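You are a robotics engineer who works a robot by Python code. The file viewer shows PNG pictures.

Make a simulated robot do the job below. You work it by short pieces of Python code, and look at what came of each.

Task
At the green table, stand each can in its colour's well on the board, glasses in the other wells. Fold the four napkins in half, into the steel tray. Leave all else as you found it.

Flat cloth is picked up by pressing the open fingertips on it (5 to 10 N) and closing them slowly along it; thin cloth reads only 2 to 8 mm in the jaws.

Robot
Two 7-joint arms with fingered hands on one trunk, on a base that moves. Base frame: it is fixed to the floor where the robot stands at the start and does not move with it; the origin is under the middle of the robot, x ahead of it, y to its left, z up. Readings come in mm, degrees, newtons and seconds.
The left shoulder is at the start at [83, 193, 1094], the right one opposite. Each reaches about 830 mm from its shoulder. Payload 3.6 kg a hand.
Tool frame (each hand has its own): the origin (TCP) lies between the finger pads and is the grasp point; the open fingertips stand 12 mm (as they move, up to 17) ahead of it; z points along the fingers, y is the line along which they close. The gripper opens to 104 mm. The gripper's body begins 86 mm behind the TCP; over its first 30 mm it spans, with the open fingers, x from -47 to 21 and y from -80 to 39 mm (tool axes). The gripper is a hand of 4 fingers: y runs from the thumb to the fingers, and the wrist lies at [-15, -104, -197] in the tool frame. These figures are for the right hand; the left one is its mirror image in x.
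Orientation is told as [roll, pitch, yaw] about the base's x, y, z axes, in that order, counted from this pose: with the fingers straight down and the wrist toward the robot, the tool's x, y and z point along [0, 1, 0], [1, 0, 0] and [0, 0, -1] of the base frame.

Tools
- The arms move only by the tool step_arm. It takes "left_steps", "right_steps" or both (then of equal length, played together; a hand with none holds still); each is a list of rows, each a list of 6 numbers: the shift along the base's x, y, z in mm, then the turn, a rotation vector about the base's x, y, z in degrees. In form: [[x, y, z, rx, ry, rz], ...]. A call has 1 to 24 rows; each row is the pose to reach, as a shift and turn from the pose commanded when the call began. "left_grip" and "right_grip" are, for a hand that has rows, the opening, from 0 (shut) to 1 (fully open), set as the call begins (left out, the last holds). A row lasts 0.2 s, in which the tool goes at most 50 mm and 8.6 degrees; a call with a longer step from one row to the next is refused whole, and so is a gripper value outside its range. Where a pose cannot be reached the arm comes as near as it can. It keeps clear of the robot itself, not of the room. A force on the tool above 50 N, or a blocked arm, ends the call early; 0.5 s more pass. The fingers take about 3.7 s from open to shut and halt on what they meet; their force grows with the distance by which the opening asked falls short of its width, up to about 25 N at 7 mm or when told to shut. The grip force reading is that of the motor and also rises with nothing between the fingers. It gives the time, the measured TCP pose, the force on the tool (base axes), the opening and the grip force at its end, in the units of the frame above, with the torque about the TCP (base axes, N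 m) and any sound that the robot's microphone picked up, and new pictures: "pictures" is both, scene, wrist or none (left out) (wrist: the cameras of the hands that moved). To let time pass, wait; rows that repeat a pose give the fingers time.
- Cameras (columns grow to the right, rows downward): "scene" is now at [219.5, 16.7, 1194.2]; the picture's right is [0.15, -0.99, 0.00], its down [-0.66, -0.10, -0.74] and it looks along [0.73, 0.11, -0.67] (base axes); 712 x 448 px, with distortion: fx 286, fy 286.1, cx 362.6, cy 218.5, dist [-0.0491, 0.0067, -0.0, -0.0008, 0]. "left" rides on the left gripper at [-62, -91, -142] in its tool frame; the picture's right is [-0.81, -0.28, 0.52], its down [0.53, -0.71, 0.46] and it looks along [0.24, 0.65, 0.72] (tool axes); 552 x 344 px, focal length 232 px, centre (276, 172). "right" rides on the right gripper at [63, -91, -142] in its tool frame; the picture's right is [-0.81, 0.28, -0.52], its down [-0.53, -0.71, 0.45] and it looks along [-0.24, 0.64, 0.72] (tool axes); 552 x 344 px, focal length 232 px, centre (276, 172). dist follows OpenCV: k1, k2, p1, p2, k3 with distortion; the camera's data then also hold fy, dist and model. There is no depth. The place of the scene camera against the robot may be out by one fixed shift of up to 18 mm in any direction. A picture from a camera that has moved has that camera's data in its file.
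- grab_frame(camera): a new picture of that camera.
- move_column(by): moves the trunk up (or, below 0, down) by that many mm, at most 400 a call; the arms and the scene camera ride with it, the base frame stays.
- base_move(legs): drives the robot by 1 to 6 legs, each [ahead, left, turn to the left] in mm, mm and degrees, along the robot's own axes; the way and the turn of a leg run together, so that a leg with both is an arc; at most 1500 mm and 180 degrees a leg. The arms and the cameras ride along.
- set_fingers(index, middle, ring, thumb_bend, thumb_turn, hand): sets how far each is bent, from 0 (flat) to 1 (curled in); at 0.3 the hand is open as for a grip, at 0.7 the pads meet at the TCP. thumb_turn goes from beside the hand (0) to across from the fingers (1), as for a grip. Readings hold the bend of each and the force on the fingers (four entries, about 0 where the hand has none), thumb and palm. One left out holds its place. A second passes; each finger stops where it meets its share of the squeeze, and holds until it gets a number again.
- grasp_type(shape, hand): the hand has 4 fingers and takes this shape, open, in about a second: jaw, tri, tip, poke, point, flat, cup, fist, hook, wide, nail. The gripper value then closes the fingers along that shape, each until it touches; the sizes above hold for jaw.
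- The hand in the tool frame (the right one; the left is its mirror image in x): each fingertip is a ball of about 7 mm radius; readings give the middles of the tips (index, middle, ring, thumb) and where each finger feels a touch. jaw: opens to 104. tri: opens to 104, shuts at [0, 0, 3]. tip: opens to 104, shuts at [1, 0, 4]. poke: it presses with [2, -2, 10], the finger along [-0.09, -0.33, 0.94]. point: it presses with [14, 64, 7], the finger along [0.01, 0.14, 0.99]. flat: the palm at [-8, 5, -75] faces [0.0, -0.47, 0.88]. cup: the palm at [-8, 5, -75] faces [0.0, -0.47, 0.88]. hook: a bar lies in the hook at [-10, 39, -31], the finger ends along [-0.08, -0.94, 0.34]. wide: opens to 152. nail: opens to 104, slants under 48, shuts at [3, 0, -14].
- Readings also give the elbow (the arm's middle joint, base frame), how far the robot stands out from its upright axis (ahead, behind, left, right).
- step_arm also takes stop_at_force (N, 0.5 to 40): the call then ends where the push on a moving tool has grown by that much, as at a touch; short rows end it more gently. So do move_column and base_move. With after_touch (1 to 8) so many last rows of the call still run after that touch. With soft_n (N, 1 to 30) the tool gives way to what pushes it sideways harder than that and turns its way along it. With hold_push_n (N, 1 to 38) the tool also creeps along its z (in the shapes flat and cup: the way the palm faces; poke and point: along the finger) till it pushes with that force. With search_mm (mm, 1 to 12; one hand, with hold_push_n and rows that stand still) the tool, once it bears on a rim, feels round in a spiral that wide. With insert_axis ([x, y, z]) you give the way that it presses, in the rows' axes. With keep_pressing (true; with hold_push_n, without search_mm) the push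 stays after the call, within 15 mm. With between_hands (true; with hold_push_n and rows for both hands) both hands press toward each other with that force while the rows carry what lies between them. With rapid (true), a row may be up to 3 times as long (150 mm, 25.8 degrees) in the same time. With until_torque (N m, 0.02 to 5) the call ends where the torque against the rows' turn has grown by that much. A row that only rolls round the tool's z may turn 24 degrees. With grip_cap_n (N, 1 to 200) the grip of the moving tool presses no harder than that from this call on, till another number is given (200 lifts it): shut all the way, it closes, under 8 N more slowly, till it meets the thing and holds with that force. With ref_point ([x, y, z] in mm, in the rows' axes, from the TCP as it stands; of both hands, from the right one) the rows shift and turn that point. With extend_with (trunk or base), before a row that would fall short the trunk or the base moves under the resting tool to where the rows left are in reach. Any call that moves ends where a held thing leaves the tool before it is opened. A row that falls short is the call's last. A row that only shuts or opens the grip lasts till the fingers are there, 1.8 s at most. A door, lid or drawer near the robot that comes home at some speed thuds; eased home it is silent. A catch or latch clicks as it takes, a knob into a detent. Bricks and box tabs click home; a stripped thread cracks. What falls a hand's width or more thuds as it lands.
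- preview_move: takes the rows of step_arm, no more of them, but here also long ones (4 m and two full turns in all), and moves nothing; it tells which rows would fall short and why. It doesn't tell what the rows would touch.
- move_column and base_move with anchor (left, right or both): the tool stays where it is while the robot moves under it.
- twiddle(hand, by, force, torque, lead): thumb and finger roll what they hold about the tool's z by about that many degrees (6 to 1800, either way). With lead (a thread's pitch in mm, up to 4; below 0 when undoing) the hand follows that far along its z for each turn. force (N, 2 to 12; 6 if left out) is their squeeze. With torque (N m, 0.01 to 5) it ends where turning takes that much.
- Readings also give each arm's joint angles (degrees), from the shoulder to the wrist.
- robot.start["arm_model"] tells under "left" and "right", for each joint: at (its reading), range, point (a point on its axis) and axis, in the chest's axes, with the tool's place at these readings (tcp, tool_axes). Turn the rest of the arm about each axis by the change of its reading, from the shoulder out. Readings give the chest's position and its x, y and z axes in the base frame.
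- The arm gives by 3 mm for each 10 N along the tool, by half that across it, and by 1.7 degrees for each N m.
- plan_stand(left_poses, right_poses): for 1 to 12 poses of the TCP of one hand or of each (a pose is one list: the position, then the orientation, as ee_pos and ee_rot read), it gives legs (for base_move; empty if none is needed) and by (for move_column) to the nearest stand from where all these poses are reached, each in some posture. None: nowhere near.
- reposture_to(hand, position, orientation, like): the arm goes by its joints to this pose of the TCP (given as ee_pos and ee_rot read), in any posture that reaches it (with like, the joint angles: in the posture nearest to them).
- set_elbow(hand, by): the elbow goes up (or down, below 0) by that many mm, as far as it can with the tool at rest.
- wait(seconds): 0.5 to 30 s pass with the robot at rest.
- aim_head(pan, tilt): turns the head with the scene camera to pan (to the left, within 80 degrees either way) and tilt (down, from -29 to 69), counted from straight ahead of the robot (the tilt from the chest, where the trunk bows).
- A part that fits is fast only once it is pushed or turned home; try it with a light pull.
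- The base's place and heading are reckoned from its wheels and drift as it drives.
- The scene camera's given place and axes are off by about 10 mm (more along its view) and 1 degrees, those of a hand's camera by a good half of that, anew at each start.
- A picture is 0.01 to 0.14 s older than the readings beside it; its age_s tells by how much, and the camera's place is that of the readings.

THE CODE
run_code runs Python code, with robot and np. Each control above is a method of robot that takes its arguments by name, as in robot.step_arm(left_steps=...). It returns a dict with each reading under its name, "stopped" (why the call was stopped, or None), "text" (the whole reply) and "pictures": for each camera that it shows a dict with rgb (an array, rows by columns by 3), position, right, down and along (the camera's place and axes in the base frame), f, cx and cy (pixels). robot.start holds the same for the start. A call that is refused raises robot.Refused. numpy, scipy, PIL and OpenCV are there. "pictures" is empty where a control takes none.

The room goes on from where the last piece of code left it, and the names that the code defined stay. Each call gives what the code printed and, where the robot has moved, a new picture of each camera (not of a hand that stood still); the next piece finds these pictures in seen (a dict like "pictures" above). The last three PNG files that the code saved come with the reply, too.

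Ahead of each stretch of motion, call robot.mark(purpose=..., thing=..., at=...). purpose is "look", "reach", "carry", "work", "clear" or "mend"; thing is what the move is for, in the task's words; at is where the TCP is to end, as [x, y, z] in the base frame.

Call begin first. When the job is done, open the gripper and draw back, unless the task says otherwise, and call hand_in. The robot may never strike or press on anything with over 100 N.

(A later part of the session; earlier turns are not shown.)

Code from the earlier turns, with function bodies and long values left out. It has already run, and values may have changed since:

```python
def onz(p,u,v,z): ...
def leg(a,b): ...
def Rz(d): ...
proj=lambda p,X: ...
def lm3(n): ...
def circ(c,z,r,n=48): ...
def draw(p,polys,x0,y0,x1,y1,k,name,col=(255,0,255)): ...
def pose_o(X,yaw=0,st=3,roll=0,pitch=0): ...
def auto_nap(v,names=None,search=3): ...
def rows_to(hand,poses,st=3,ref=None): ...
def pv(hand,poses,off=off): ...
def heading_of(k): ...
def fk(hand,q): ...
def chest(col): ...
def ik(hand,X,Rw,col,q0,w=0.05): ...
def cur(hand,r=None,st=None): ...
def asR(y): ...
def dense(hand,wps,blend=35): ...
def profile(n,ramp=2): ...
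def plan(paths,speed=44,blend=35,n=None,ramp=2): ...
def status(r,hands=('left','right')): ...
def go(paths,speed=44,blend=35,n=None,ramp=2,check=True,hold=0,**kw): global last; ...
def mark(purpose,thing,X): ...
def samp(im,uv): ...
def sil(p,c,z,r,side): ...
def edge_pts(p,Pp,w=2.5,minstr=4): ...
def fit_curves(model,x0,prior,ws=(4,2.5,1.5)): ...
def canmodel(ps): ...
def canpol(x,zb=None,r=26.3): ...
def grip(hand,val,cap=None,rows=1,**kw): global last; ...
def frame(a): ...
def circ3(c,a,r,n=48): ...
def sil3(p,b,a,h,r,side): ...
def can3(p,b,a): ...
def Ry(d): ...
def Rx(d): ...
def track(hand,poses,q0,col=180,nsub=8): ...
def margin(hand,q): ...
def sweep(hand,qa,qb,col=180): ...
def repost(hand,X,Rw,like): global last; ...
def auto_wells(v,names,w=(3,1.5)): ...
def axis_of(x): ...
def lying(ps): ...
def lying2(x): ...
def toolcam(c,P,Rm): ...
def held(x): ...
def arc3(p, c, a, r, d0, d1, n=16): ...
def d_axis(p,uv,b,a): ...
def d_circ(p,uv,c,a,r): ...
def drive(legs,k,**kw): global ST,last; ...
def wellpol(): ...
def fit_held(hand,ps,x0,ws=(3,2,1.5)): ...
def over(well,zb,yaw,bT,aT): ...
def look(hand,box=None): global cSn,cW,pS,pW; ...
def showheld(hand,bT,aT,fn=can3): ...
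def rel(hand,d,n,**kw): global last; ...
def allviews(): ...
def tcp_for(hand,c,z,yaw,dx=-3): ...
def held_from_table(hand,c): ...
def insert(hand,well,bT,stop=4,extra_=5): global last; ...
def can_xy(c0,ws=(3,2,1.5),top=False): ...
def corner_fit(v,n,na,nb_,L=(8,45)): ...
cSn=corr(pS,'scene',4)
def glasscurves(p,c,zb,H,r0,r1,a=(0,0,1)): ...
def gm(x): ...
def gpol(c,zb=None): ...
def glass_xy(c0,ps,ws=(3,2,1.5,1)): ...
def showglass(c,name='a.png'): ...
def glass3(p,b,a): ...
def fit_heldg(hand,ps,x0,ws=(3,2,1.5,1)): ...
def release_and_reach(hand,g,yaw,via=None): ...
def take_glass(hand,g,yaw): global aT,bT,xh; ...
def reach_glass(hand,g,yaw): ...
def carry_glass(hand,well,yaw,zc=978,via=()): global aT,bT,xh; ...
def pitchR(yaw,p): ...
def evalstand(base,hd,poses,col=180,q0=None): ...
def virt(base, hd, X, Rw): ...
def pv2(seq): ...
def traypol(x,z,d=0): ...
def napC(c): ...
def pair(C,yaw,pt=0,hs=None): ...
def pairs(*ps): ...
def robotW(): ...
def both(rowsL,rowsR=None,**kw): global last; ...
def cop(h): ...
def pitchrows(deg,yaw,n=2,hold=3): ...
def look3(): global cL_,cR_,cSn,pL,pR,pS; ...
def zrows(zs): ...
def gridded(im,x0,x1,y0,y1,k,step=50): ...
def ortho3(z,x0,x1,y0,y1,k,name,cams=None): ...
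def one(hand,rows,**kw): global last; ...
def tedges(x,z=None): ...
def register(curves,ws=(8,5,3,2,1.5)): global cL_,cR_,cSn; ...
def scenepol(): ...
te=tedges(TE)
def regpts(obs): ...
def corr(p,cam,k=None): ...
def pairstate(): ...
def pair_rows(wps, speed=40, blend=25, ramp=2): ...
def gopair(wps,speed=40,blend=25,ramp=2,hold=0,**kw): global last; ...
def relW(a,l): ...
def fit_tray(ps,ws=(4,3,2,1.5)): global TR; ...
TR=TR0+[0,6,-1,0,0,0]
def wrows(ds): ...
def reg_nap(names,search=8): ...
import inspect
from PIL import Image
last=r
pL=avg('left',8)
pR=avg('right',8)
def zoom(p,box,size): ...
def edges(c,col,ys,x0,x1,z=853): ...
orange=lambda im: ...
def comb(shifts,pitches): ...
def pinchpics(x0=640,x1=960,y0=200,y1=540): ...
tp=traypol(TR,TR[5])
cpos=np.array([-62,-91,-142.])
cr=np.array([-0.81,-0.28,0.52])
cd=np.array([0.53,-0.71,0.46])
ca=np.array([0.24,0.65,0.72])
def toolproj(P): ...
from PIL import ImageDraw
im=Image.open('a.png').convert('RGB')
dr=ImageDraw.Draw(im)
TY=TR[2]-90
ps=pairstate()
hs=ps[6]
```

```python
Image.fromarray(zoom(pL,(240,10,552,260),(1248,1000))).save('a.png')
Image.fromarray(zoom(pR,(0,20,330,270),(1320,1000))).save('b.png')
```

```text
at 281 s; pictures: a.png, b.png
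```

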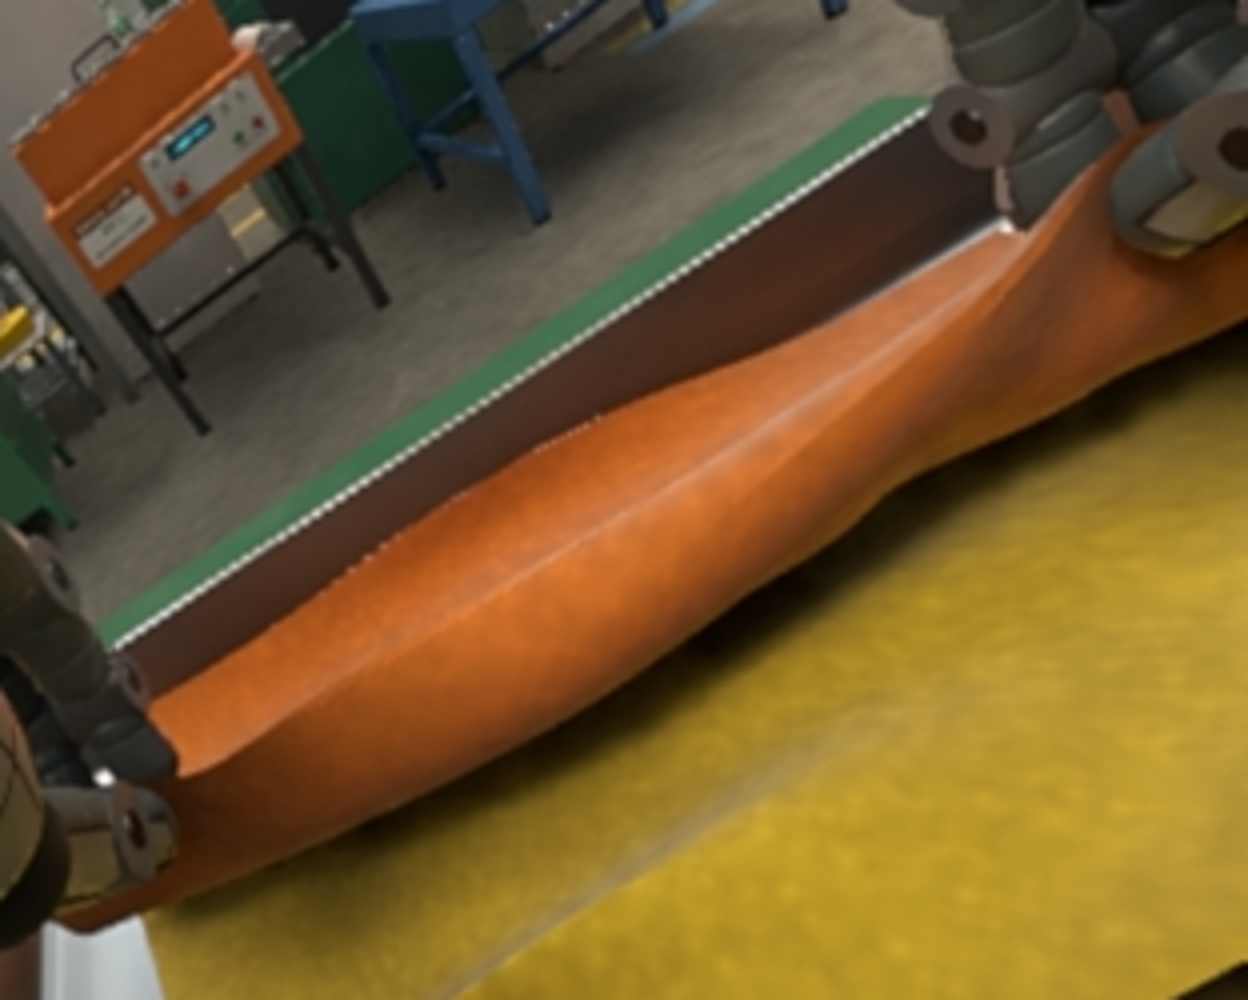

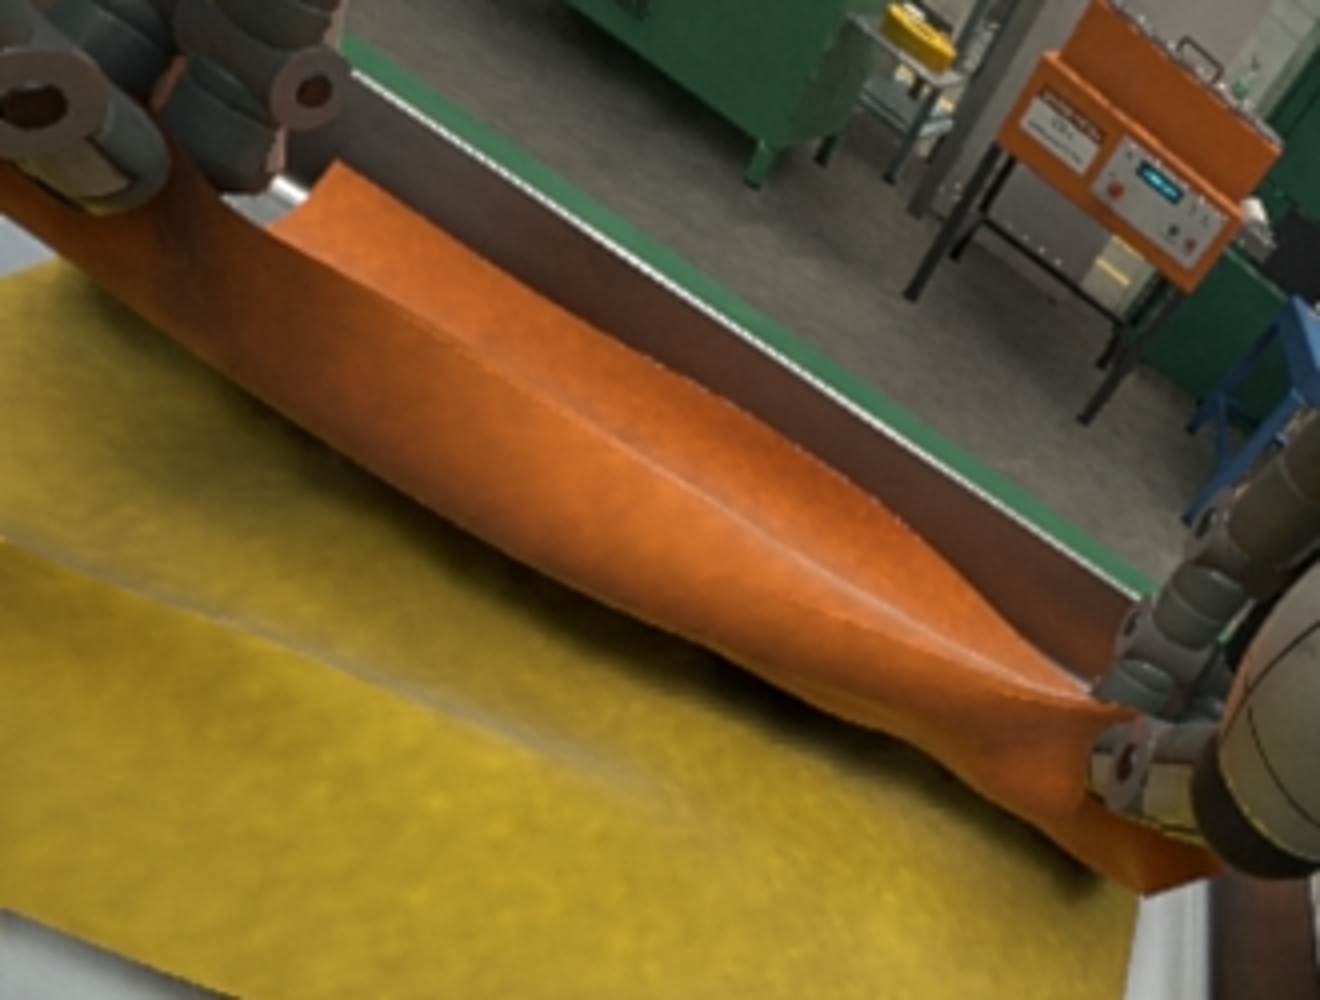

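```python
r=gopair([[506,-170,893,TY,20,0,hs],[506,-151,882,TY,20,0,hs]],speed=14,blend=10)
look3()
ortho3(865,330,690,-340,-60,1.3,'a.png')
```

```text
left t 282.3 [ 597.4 -153.2  881.7] [ -0.1 -19.7 -91.3] F [-0.6  0.9 -0.7] w 4.3 gf 13.4 ff [0.0, 0.1, 0.1, 0.0, 0.0, 0.0] q [24, 57, -28, 95, 62, -22, -9] el [ 583.7  289.8 1105. ]
right t 282.3 [ 415.  -148.   882.1] [  0.2 -19.6 -91.3] F [ 0.2 -0.4  0. ] w 5.0 gf 14.0 ff [0.0, 0.0, 0.0, 0.0, 0.1, 0.0] q [61, -10, -93, 77, -6, -107, 107] el [ 130.4  -70.2 1073. ]
pair [ 506.2 -150.6  881.9  -91.6   19.6   -0.2   91.2]
at 282 s; pictures: scene, right, left, a.png
```

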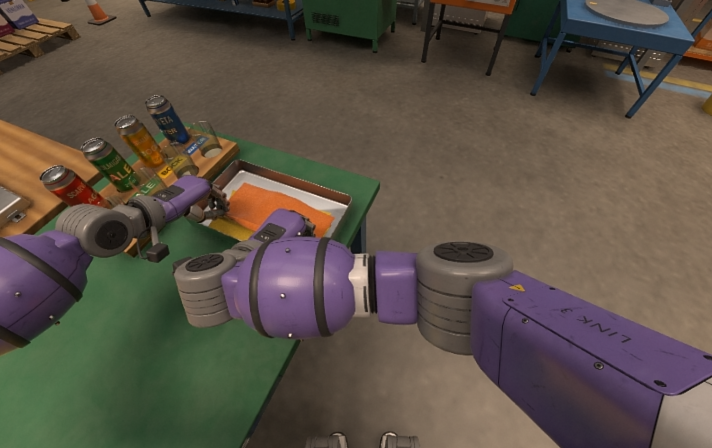

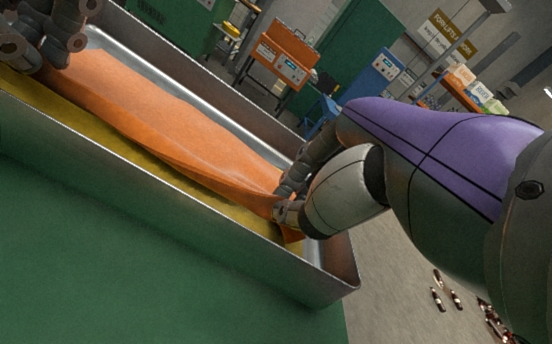

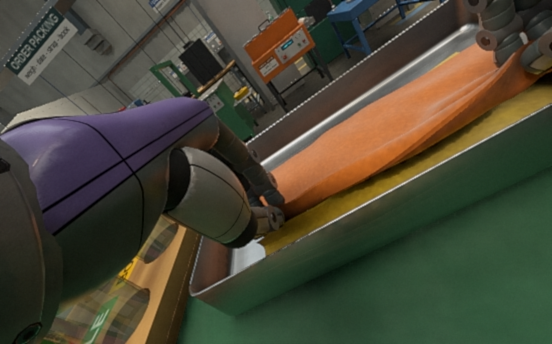

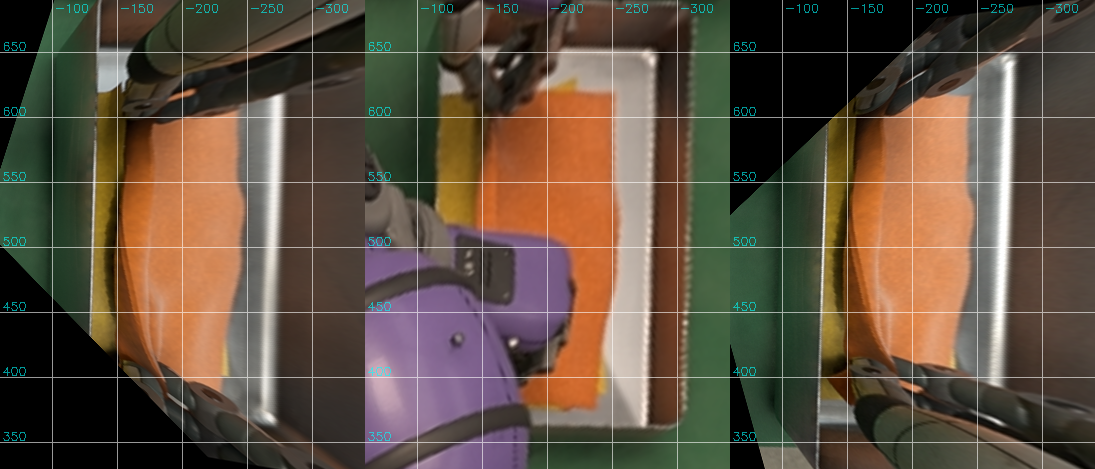

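```python
mark('clear','orange napkin',[506,-150,930])
d=[[0,-3,1],[0,-6,4],[0,-7,8],[0,-4,18],[0,2,32],[0,8,48]]
r=both(wrows([np.array(x,float) for x in d]),left_grip=0.26,right_grip=0.26,grip_cap_n=25)
look3()
ortho3(865,330,690,-340,-60,1.3,'a.png')
```

```text
left t 283.9 [ 597.5 -144.8  929.1] [ -0.1 -19.7 -91.3] F [-0.1  0.9 -0.9] w 27.4 gf 0.1 ff [0.0, 0.1, 0.1, 0.0, 0.1, 0.1] q [22, 62, -23, 103, 60, -27, -1] el [ 595.4  303.9 1128. ]
right t 283.9 [ 414.4 -140.3  930.1] [  0.2 -19.6 -91.4] F [ 0.1 -0.8  0. ] w 28.1 gf 0.1 ff [0.0, 0.1, 0.1, 0.0, 0.0, 0.0] q [64, -10, -90, 85, -6, -114, 103] el [ 132.5  -80.3 1083. ]
left [[-5.4, 20.8, 4.5], [10.7, 20.5, 4.3], [27.7, 20.4, -0.1], [0.2, -21.4, 3.4]]
right [[6.5, 21.4, 4.6], [-11.6, 20.2, 3.6], [-27.2, 20.5, 1.1], [-0.2, -20.9, 3.0]]
at 284 s; pictures: scene, right, left, a.png
```

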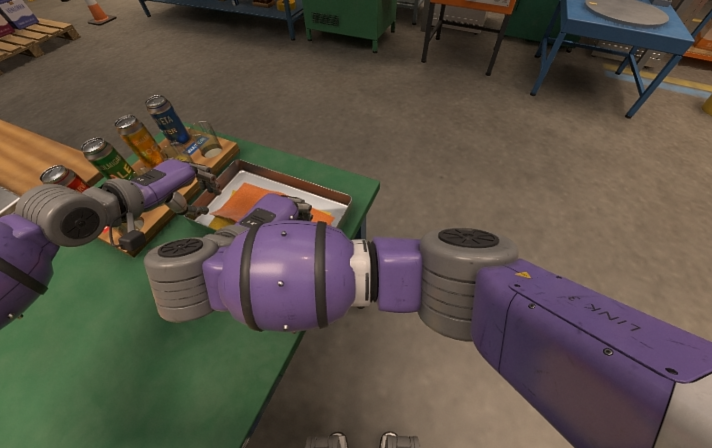

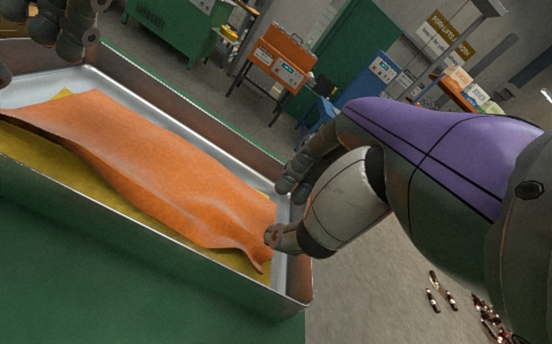

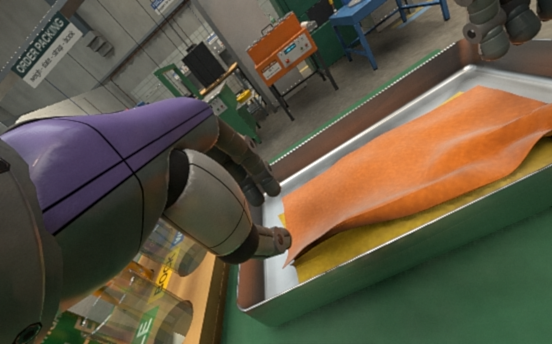

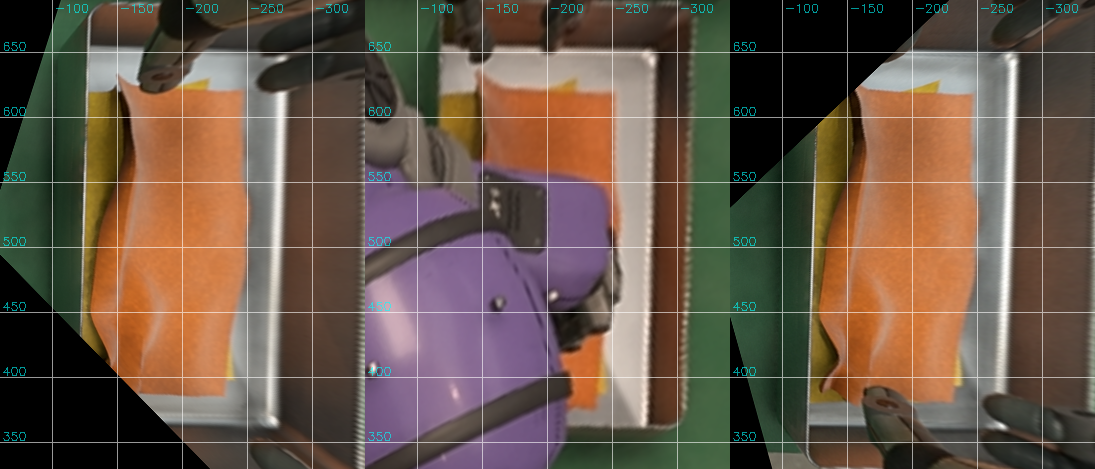

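```python
rw=np.array(robotW(),float)
def rel_of(P,rw):
    a=np.radians(rw[2]); d=np.array(P[:2])-rw[:2]
    return np.array([d[0]*np.cos(a)+d[1]*np.sin(a),-d[0]*np.sin(a)+d[1]*np.cos(a)])
for uv,z in [((157,130),0),((140,110),200),((60,215),200),((0,290),200),((82,15),850),((0,72),850)]:
    P=onz(cSn,uv,z); q=rel_of(P,rw); a=np.radians(-1.4)
    print(uv,z,np.round([186.6+q[0]*np.cos(a)-q[1]*np.sin(a),370+q[0]*np.sin(a)+q[1]*np.cos(a)]))
print(cSn['position'] if 'position' in cSn else cSn.keys())
```

```text
Traceback (most recent call last):
  File "code131", line 6, in <module>
    P=onz(cSn,uv,z); q=rel_of(P,rw); a=np.radians(-1.4)
TypeError: onz() missing 1 required positional argument: 'z'
at 284 s; pictures: none, as the robot has not moved
```

```python
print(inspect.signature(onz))
for uv,z in [((157,130),0),((140,110),200),((60,215),200),((0,290),200),((82,15),850),((0,72),850)]:
    P=onz(cSn,uv[0],uv[1],z); q=rel_of(P,rw); a=np.radians(-1.4)
    print(uv,z,np.round([186.6+q[0]*np.cos(a)-q[1]*np.sin(a),370+q[0]*np.sin(a)+q[1]*np.cos(a)]))
```

```text
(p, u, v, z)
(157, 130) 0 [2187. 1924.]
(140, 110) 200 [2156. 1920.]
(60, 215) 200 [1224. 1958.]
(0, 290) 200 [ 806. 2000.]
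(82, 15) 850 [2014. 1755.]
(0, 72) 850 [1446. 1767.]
at 284 s; pictures: none, as the robot has not moved
```

```python
c=relW(480,0); hd=robotW()[2]
r=gopair([[490,-150,965,TY+4,14,0,90],[c[0],c[1],990,hd,0,0,90]],speed=42,blend=25,left_grip=0.40,right_grip=0.40)
Cw,yW=napC('W')
mark('reach','white napkin',[Cw[0],Cw[1],990])
lg=leg(robotW(),[32,Cw[1]+20,-2.5]); print(lg)
r=drive([lg],9)
look3()
draw(cSn,scenepol(),0,0,712,448,2,'a.png')
```

```text
left t 286.3 [ 401.1 -210.3  990.9] [  0.   -0.4 -68. ] F [ 0.2 -0.2 -0.2] w 40.9 gf 0.0 ff [0.0, 0.1, 0.1, 0.0, 0.0, 0.0] q [48, 24, -39, 116, 16, -98, 44] el [ 496.1  117.  1049. ]
right t 286.3 [ 235.3 -278.6  990. ] [ -0.3  -0.5 -68. ] F [ 0.2 -0.4 -0.5] w 41.2 gf 0.2 ff [0.1, 0.1, 0.1, 0.0, 0.1, 0.1] q [74, 39, -72, 116, 33, -86, 70] el [-104.9 -175.7 1156. ]
pair [ 318.2 -244.5  990.5  -67.6    0.4    0.4   89.6]
[-386.1499812587803, 352.2450118817503, 65.49002458806513]
robot in W [ 25.3 688.8] heading -4.690024588065114
left t 290.3 [513.3 740.3 990.7] [ 0.  -0.5 -4.7] F [ 0.   0.1 -0.2] w 40.9 gf 0.0 ff [0.0, 0.0, 0.1, 0.0, 0.0, 0.0] q [48, 24, -39, 116, 16, -98, 44] el [ 262.9  971.8 1049. ]
right t 290.3 [498.5 561.4 989.7] [-0.3 -0.5 -4.8] F [ 0.4  0.1 -0.3] w 41.2 gf 0.1 ff [0.1, 0.1, 0.1, 0.1, 0.1, 0.0] q [74, 39, -72, 116, 32, -86, 70] el [ 254.5  302.7 1156. ]
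  | cut short: leg 1
at 290 s; pictures: scene, right, left, a.png
```

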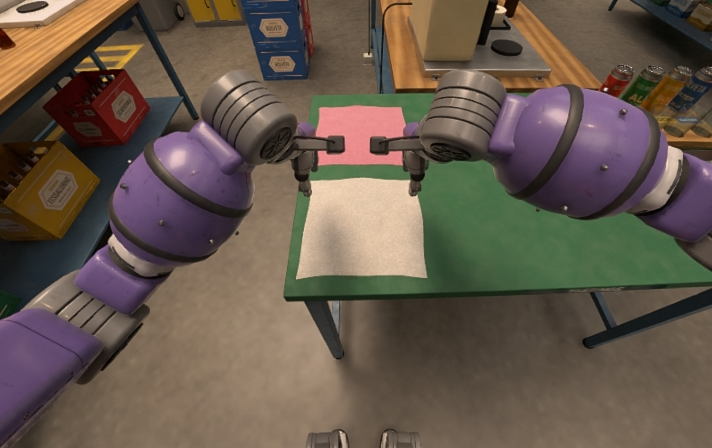

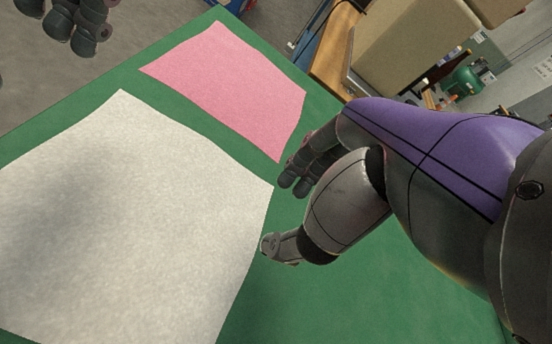

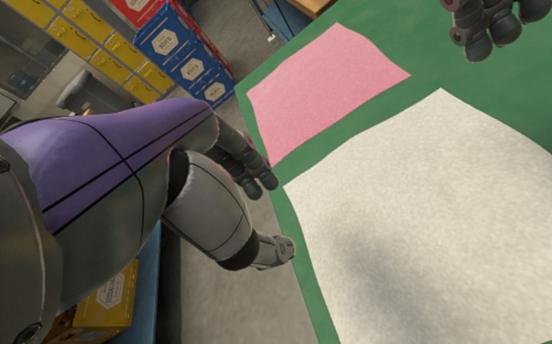

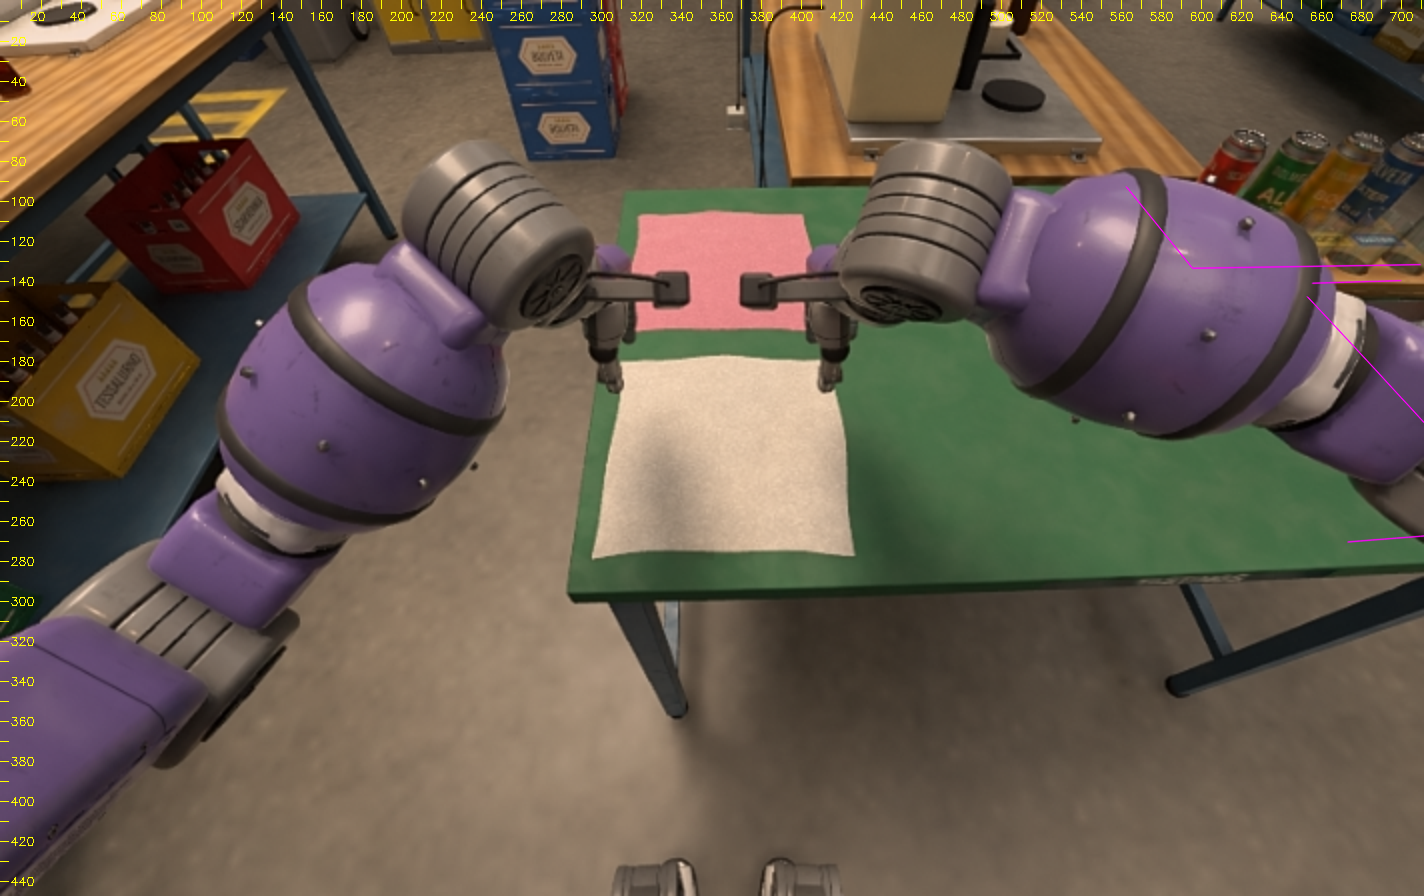

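```python
print([l for l in r['text'].split('\n') if any(k in l for k in ('short','stop','bump','sound','leg'))], r['stopped'])
for n in ['nW_BL','nW_BR','nW_FL','nW_FR','nP_BL','nP_BR']:
    print(n,np.round(lm3(n),1),np.round(proj(cSn,lm3(n)),1))
regpts([('scene',lm3('nW_FL'),(295.8,278.3)),('scene',lm3('nW_FR'),(427,277.2)),('scene',lm3('nP_BL'),(319.5,106.3)),('scene',lm3('nP_BR'),(401,106.8))])
print(robotW())
look3()
print(reg_nap(['nW_BL','nW_BR','nW_FL','nW_FR','nP_BL','nP_BR','nP_FL','nP_FR'],search=5))
print(robotW())
look3()
ortho3(853,360,680,500,830,1.5,'a.png')
```

```text
Traceback (most recent call last):
  File "code134", line 1, in <module>
    print([l for l in r['text'].split('\n') if any(k in l for k in ('short','stop','bump','sound','leg'))], r['stopped'])
                      ~^^^^^^^^
TypeError: 'NoneType' object is not subscriptable
at 290 s; pictures: none, as the robot has not moved
```

```python
print(last['text'][:300]); print([l for l in last['text'].split('\n') if any(k in l for k in ('short','stop','bump','sound','leg'))], last['stopped'])
for n in ['nW_BL','nW_BR','nW_FL','nW_FR','nP_BL','nP_BR']:
    print(n,np.round(lm3(n),1),np.round(proj(cSn,lm3(n)),1))
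```

```text
t: 290.3
left_ee_pos: [646.1, -160.8, 990.7]
left_ee_rot: [0.0, -0.5, 102.7]
left_ft_force: [-0.1, 0.0, -0.2]
left_torque: [0.01, -0.02, 0.0]
left_gripper_width: 40.9
left_grip_force: 0.0
left_shape: jaw
left_bend: [0.54, 0.54, 0.54, 0.55, 1.0]
left_finger forces: [0.0, 0.0, 0.1, 0.0, 0.0, 0.0]
left
['cut short: leg 1'] None
nW_BL [642.1 781.5 852.9] [[302.4 180.5]]
nW_BR [629.8 531.8 852.9] [[406. 177.]]
nW_FL [389.3 795.8 852.9] [[290.2 279.2]]
nW_FR [377.9 546.2 852.9] [[421.2 273.8]]
nP_BL [942.  771.2 852.9] [[309.7 107.5]]
nP_BR [929.8 523.8 852.9] [[391.3 105.1]]
at 290 s; pictures: none, as the robot has not moved
```

```python
regpts([('scene',lm3('nW_FL'),(295.8,278.3)),('scene',lm3('nW_FR'),(427,277.2)),('scene',lm3('nP_BL'),(319.5,106.3)),('scene',lm3('nP_BR'),(401,106.8))])
print(robotW())
look3()
ortho3(853,360,680,500,830,1.5,'a.png')
white=lambda im:(im[...,0]>im[...,1]*0.92)&(im[...,1]>110)&(im[...,2]>im[...,1]*0.7)&(im[...,0]<im[...,1]*1.35)
for nm,c in (('L',cL_),('S',cSn),('R',cR_)):
    print(nm,[(y,None if e is None else (float(e[0]),float(e[1]))) for y,e in edges(c,white,[775,755,720,665,610,575,555],360,665)])
```

```text
shift [ 2.8 -2.6  2. ] [-0.2 -0.   0.1 -0.1 -0.   0.7  0.2 -0.5]
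[np.float64(28.13135821571332), np.float64(686.1488540565152), np.float64(-2.684714405132951)]
L [(775, (640.0, 429.0)), (755, (640.0, 422.0)), (720, (639.5, 410.5)), (665, (643.0, 392.0)), (610, (635.5, 421.0)), (575, (630.5, 455.5)), (555, (629.0, 475.0))]
S [(775, (641.5, 389.5)), (755, (642.5, 392.0)), (720, (641.5, 393.0)), (665, (644.0, 387.5)), (610, (636.5, 385.0)), (575, (632.5, 380.0)), (555, (631.0, 377.0))]
R [(775, (640.0, 472.5)), (755, (640.5, 449.0)), (720, (640.0, 408.0)), (665, (643.5, 390.5)), (610, (635.0, 404.0)), (575, (630.5, 412.5)), (555, (629.0, 417.0))]
at 290 s; pictures: a.png
```

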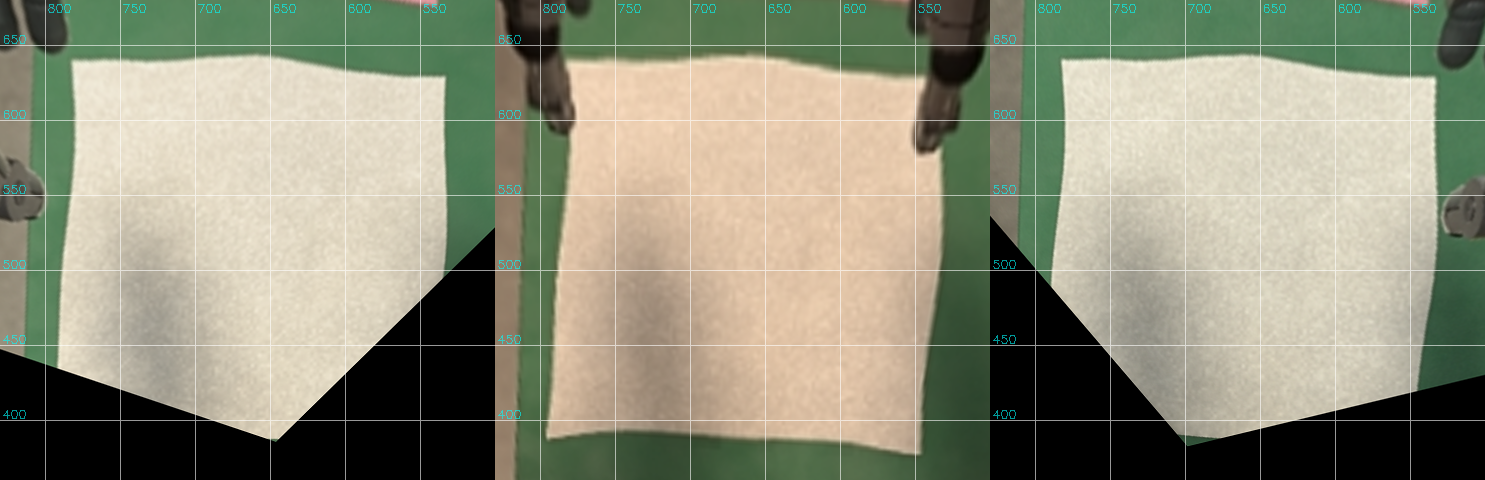

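```python
Cn=np.array([512.0,660.]); yw=-3.5; pt=0.85
mark('reach','white napkin',[*Cn,863])
r=go(pairs(pair([*Cn,920],yw,pt),pair([*Cn,867],yw,pt)),left_grip=0.42,right_grip=0.42,grip_cap_n=25)
mark('work','white napkin',[*Cn,862])
r=both([[0]*6]*5,hold_push_n=8)
for h in ('left','right'): print(h,cop(h))
```

```text
left t 291.7 [517.6 749.8 866.8] [ 0.  -0.9 -3.8] F [ 0.   0.  -0.3] w 43.6 gf 0.1 ff [0.0, 0.1, 0.0, 0.1, 0.0, 0.1] q [38, 23, -43, 103, 7, -76, 45] el [ 212.   976.9 1019. ]
right t 291.7 [506.3 570.5 867. ] [ 0.1 -0.7 -3.3] F [ 0.6 -0.6 -0.1] w 43.9 gf 0.2 ff [0.0, 0.1, 0.0, 0.0, 0.1, 0.0] q [63, 37, -78, 104, 19, -71, 74] el [ 244.8  319.6 1107. ]
left t 293.1 [517.6 749.5 863. ] [-0.1 -0.6 -3.8] F [-0.2  0.7  9.6] w 43.2 gf 0.1 ff [0.0, 0.0, 0.0, 0.1, 0.0, 0.0] q [38, 23, -43, 102, 7, -76, 45] el [ 211.4  975.  1019. ]
right t 293.1 [506.7 570.6 863.3] [ 0.2 -0.4 -3.3] F [-0.6 -0.6 10.5] w 43.6 gf 0.1 ff [0.0, 0.0, 0.0, 0.1, 0.4, 0.1] q [62, 37, -77, 103, 19, -70, 73] el [ 245.3  321.6 1106. ]
  | right_touch: [-, -, -, [3.7, -33.7, 11.6]]
left [[-6.4, 28.2, 4.6], [10.6, 28.6, 3.5], [27.8, 30.2, -0.5], [0.3, -30.2, 2.9]]
right [[5.8, 28.9, 3.4], [-11.4, 28.8, 3.0], [-27.1, 28.9, 1.3], [-0.2, -29.4, 3.3]]
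left ('Fz 9.6', 'cop y -31 x -3')
right ('Fz 10.5', 'cop y -33 x 4')
at 293 s; pictures: scene, right, left
```

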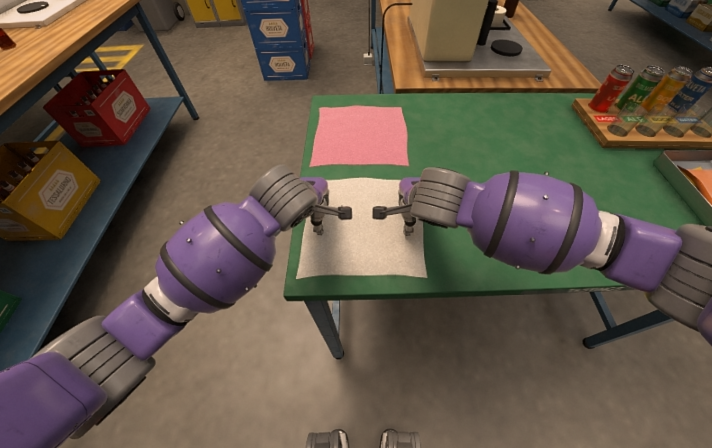

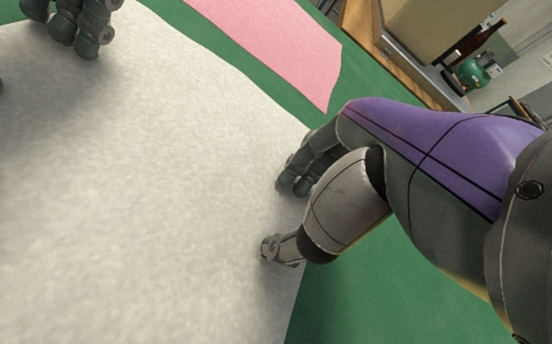

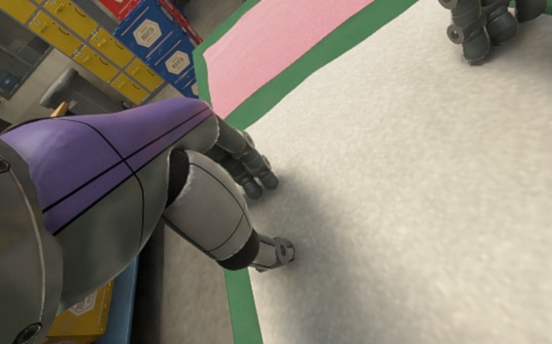

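```python
r=both(pitchrows(-0.5,yw,n=1,hold=3),pitchrows(-0.5,yw,n=1,hold=3),hold_push_n=8)
for h in ('left','right'): print(h,cop(h))
```

```text
left t 294.3 [517.7 749.5 862.7] [-0.1 -0.4 -3.7] F [-0.3  1.3  5.6] w 43.6 gf 0.1 ff [0.1, 0.0, 0.0, 0.0, 0.0, 0.0] q [38, 23, -43, 102, 7, -76, 45] el [ 211.4  975.  1019. ]
right t 294.3 [506.8 570.6 863.2] [ 0.2 -0.4 -3.2] F [-0.6 -1.1  7.8] w 43.6 gf 0.1 ff [0.0, 0.0, 0.0, 0.0, 0.1, 0.0] q [62, 37, -77, 103, 19, -70, 73] el [ 245.3  321.6 1106. ]
left [[-6.4, 28.2, 4.6], [10.6, 28.6, 3.5], [27.8, 30.2, -0.5], [0.3, -30.2, 2.9]]
right [[5.8, 28.9, 3.4], [-11.4, 28.8, 3.0], [-27.1, 28.9, 1.3], [-0.2, -29.4, 3.3]]
left ('Fz 5.6', 'cop y -31 x 2')
right ('Fz 7.8', 'cop y -28 x 6')
at 294 s; pictures: scene
```

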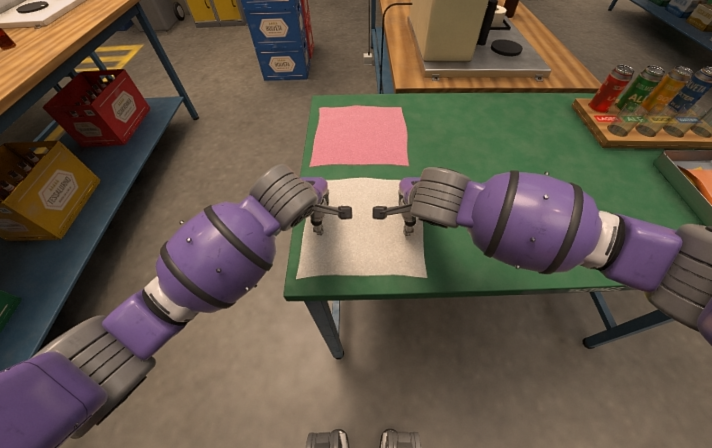

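```python
r=both(pitchrows(-0.15,yw,n=1,hold=4),pitchrows(-0.1,yw,n=1,hold=4),hold_push_n=8,left_grip=0.24,right_grip=0.24,grip_cap_n=25)
for h in ('left','right'): print(h,cop(h))
pinchpics(360,680,500,830)
```

```text
STOPPED: stopped in row 5 (right hand): the held thing left the tool; the commanded pose is now the measured one
left t 296.0 [519.2 748.8 862.7] [-0.2 -0.7 -3.6] F [ 1.  -0.4  3.9] w 12.2 gf 14.7 ff [0.0, 0.0, 0.0, 0.1, 0.0, 0.1] q [38, 23, -43, 102, 7, -76, 45] el [ 211.2  974.  1019. ]
right t 296.0 [507.  570.7 862.9] [ 0.2 -0.7 -3.3] F [-0.4  0.   4.7] w 24.4 gf 0.0 ff [0.0, 0.0, 0.0, 0.0, 0.0, 0.1] q [62, 37, -78, 103, 18, -70, 74] el [ 244.1  320.9 1105. ]
left [[-5.7, 7.9, 4.1], [11.2, 8.2, 2.3], [28.2, 9.3, 0.6], [-2.0, -5.3, -0.9]]
right [[5.5, 18.8, 4.2], [-12.0, 19.4, 4.3], [-27.2, 20.2, 0.4], [0.3, -18.5, 2.6]]
left ('Fz 3.9', 'cop y 7 x -1')
right ('Fz 4.7', 'cop y -1 x 5')
at 296 s; pictures: scene, right, left, a.png, b.png, c.png
```

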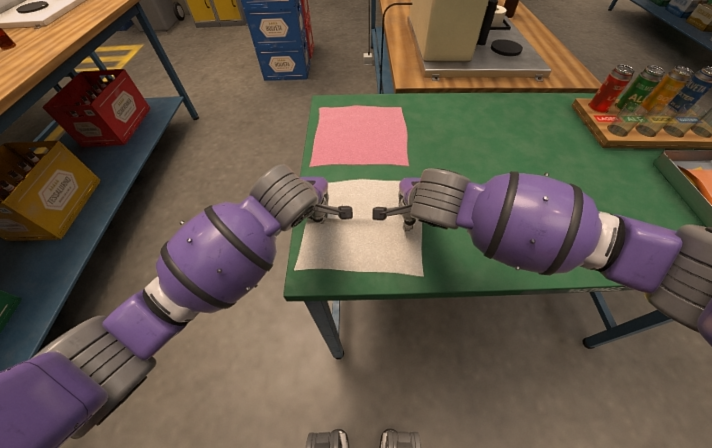

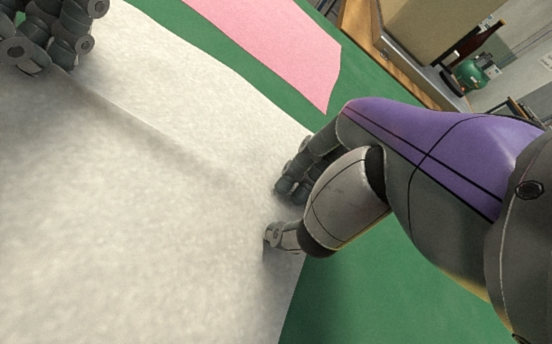

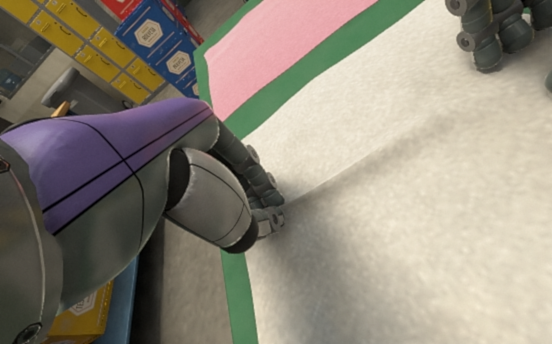

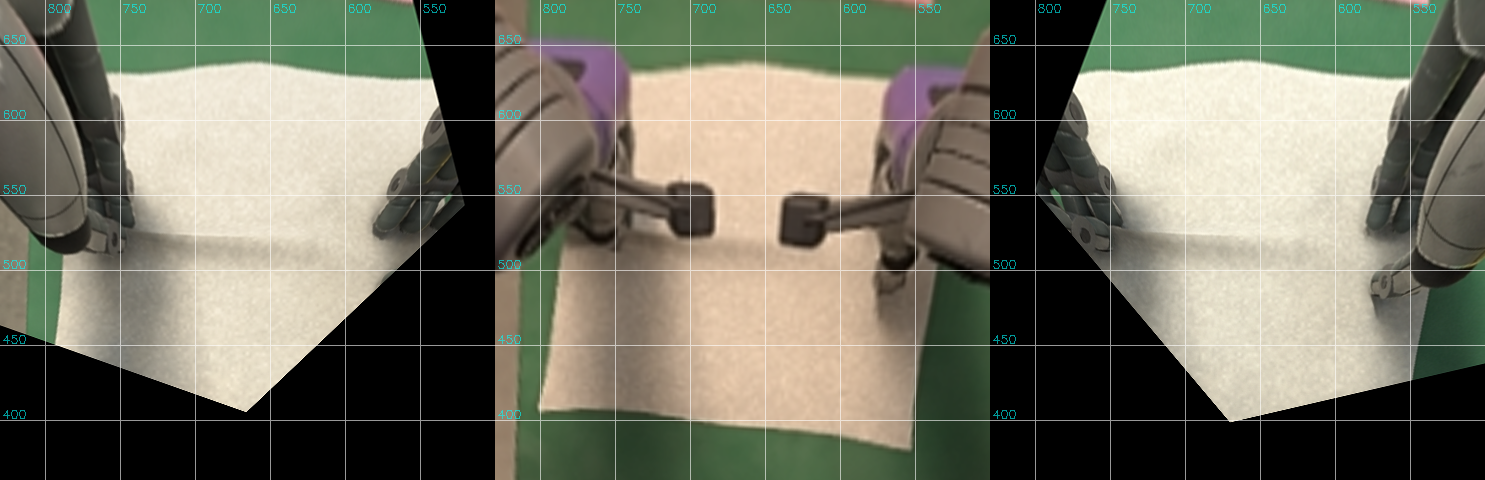

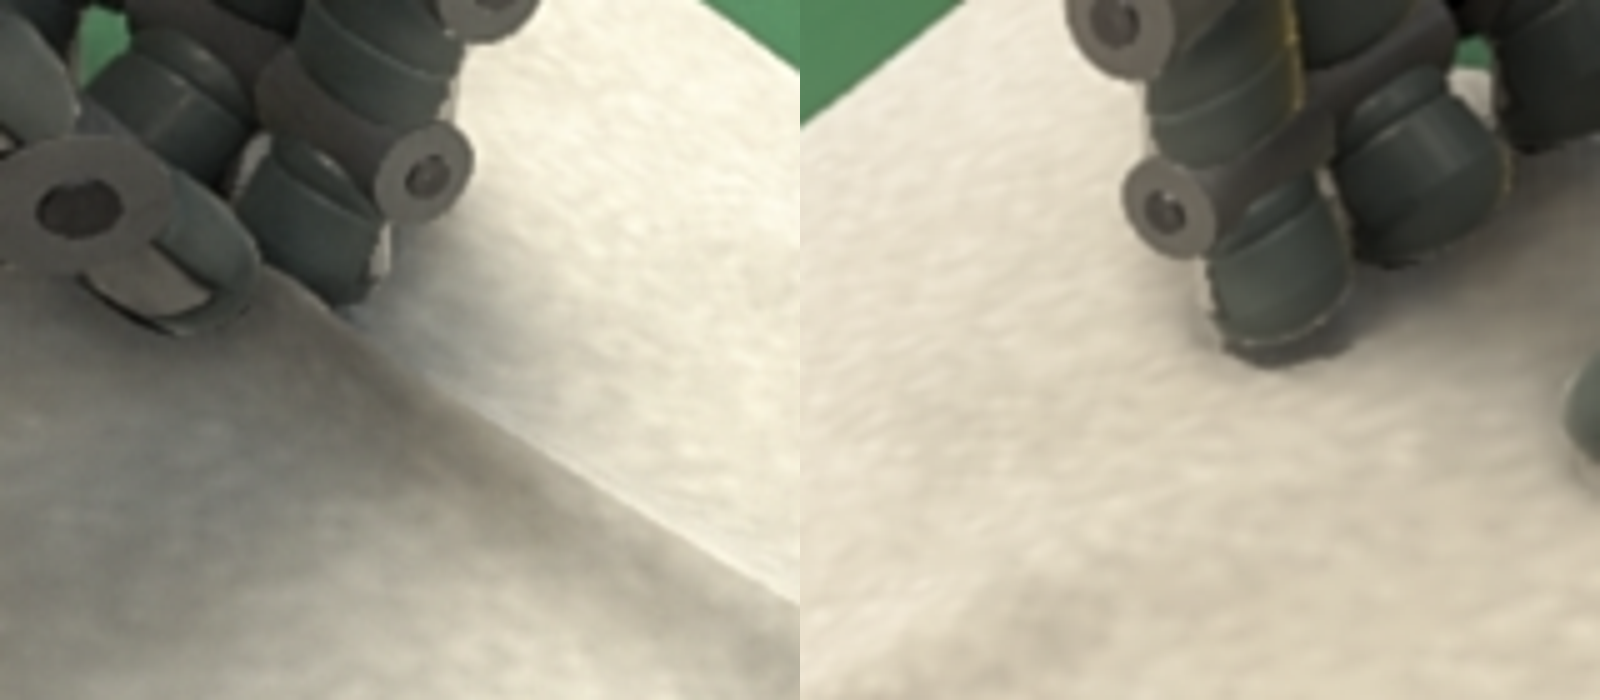

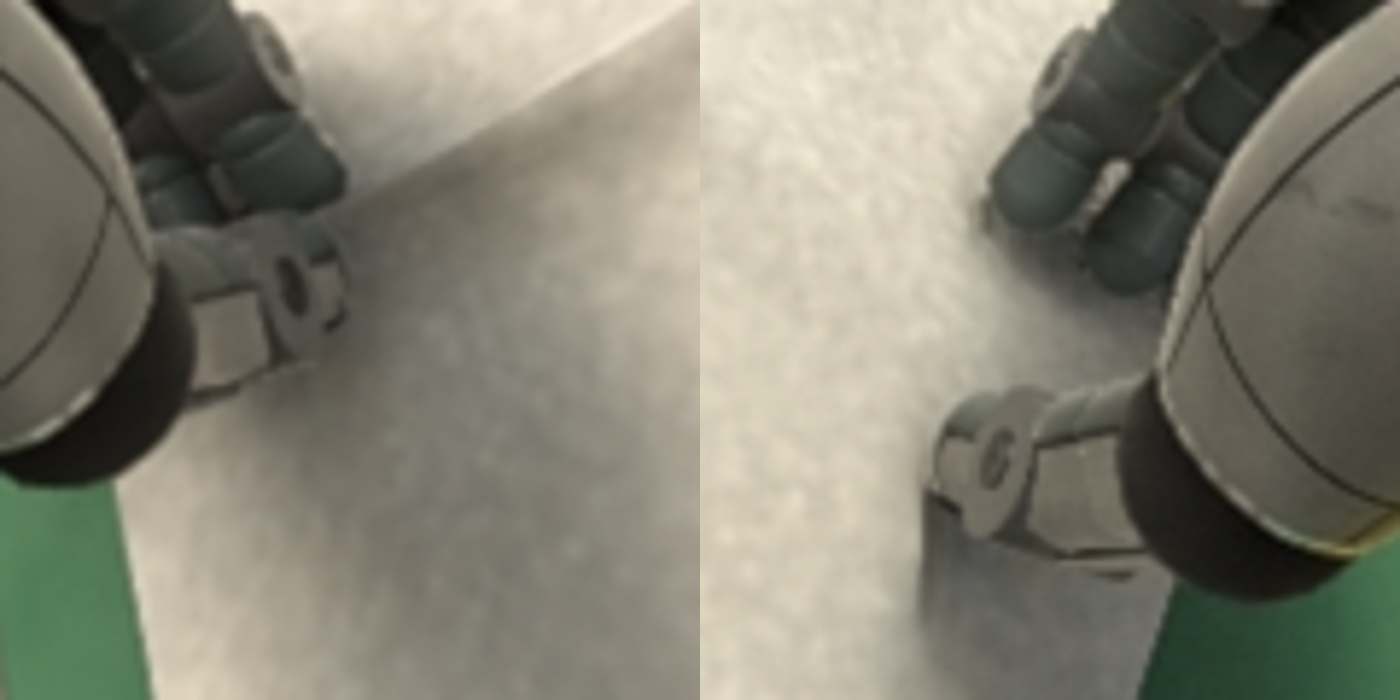

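```python
mark('mend','white napkin',[512,660,875])
zl=[2,5,10,16,23,30]; zr=[4,9,12,12,12,12]
r=both(wrows([np.array([0,0,z],float) for z in zl]),wrows([np.array([0,0,z],float) for z in zr]),left_grip=0,right_grip=0.47,grip_cap_n=15)
pinchpics(360,680,500,830)
```

```text
STOPPED: stopped in row 6 (left hand): the held thing left the tool; the commanded pose is now the measured one
left t 297.9 [518.5 749.  890.6] [-0.1 -0.6 -3.6] F [ 0.1  0.2 -0.2] w 0.0 gf 14.8 ff [0.0, 0.0, 0.1, 0.0, 0.0, 0.1] q [40, 23, -42, 106, 9, -80, 44] el [ 219.  976. 1023.]
right t 297.9 [507.8 570.6 872.2] [ 0.2 -0.5 -3.3] F [ 0.4 -0.3 -0.5] w 49.5 gf 0.2 ff [0.0, 0.0, 0.0, 0.1, 0.0, 0.0] q [63, 37, -77, 104, 20, -71, 73] el [ 245.7  319.4 1109. ]
left [[-6.6, 4.3, 3.9], [9.5, 0.4, 2.2], [28.3, 0.2, 0.0], [0.3, -2.2, 0.0]]
right [[6.5, 31.7, 4.3], [-10.9, 31.4, 3.9], [-26.5, 31.7, 0.9], [0.1, -32.9, 2.8]]
at 298 s; pictures: scene, right, left, a.png, b.png, c.png
```

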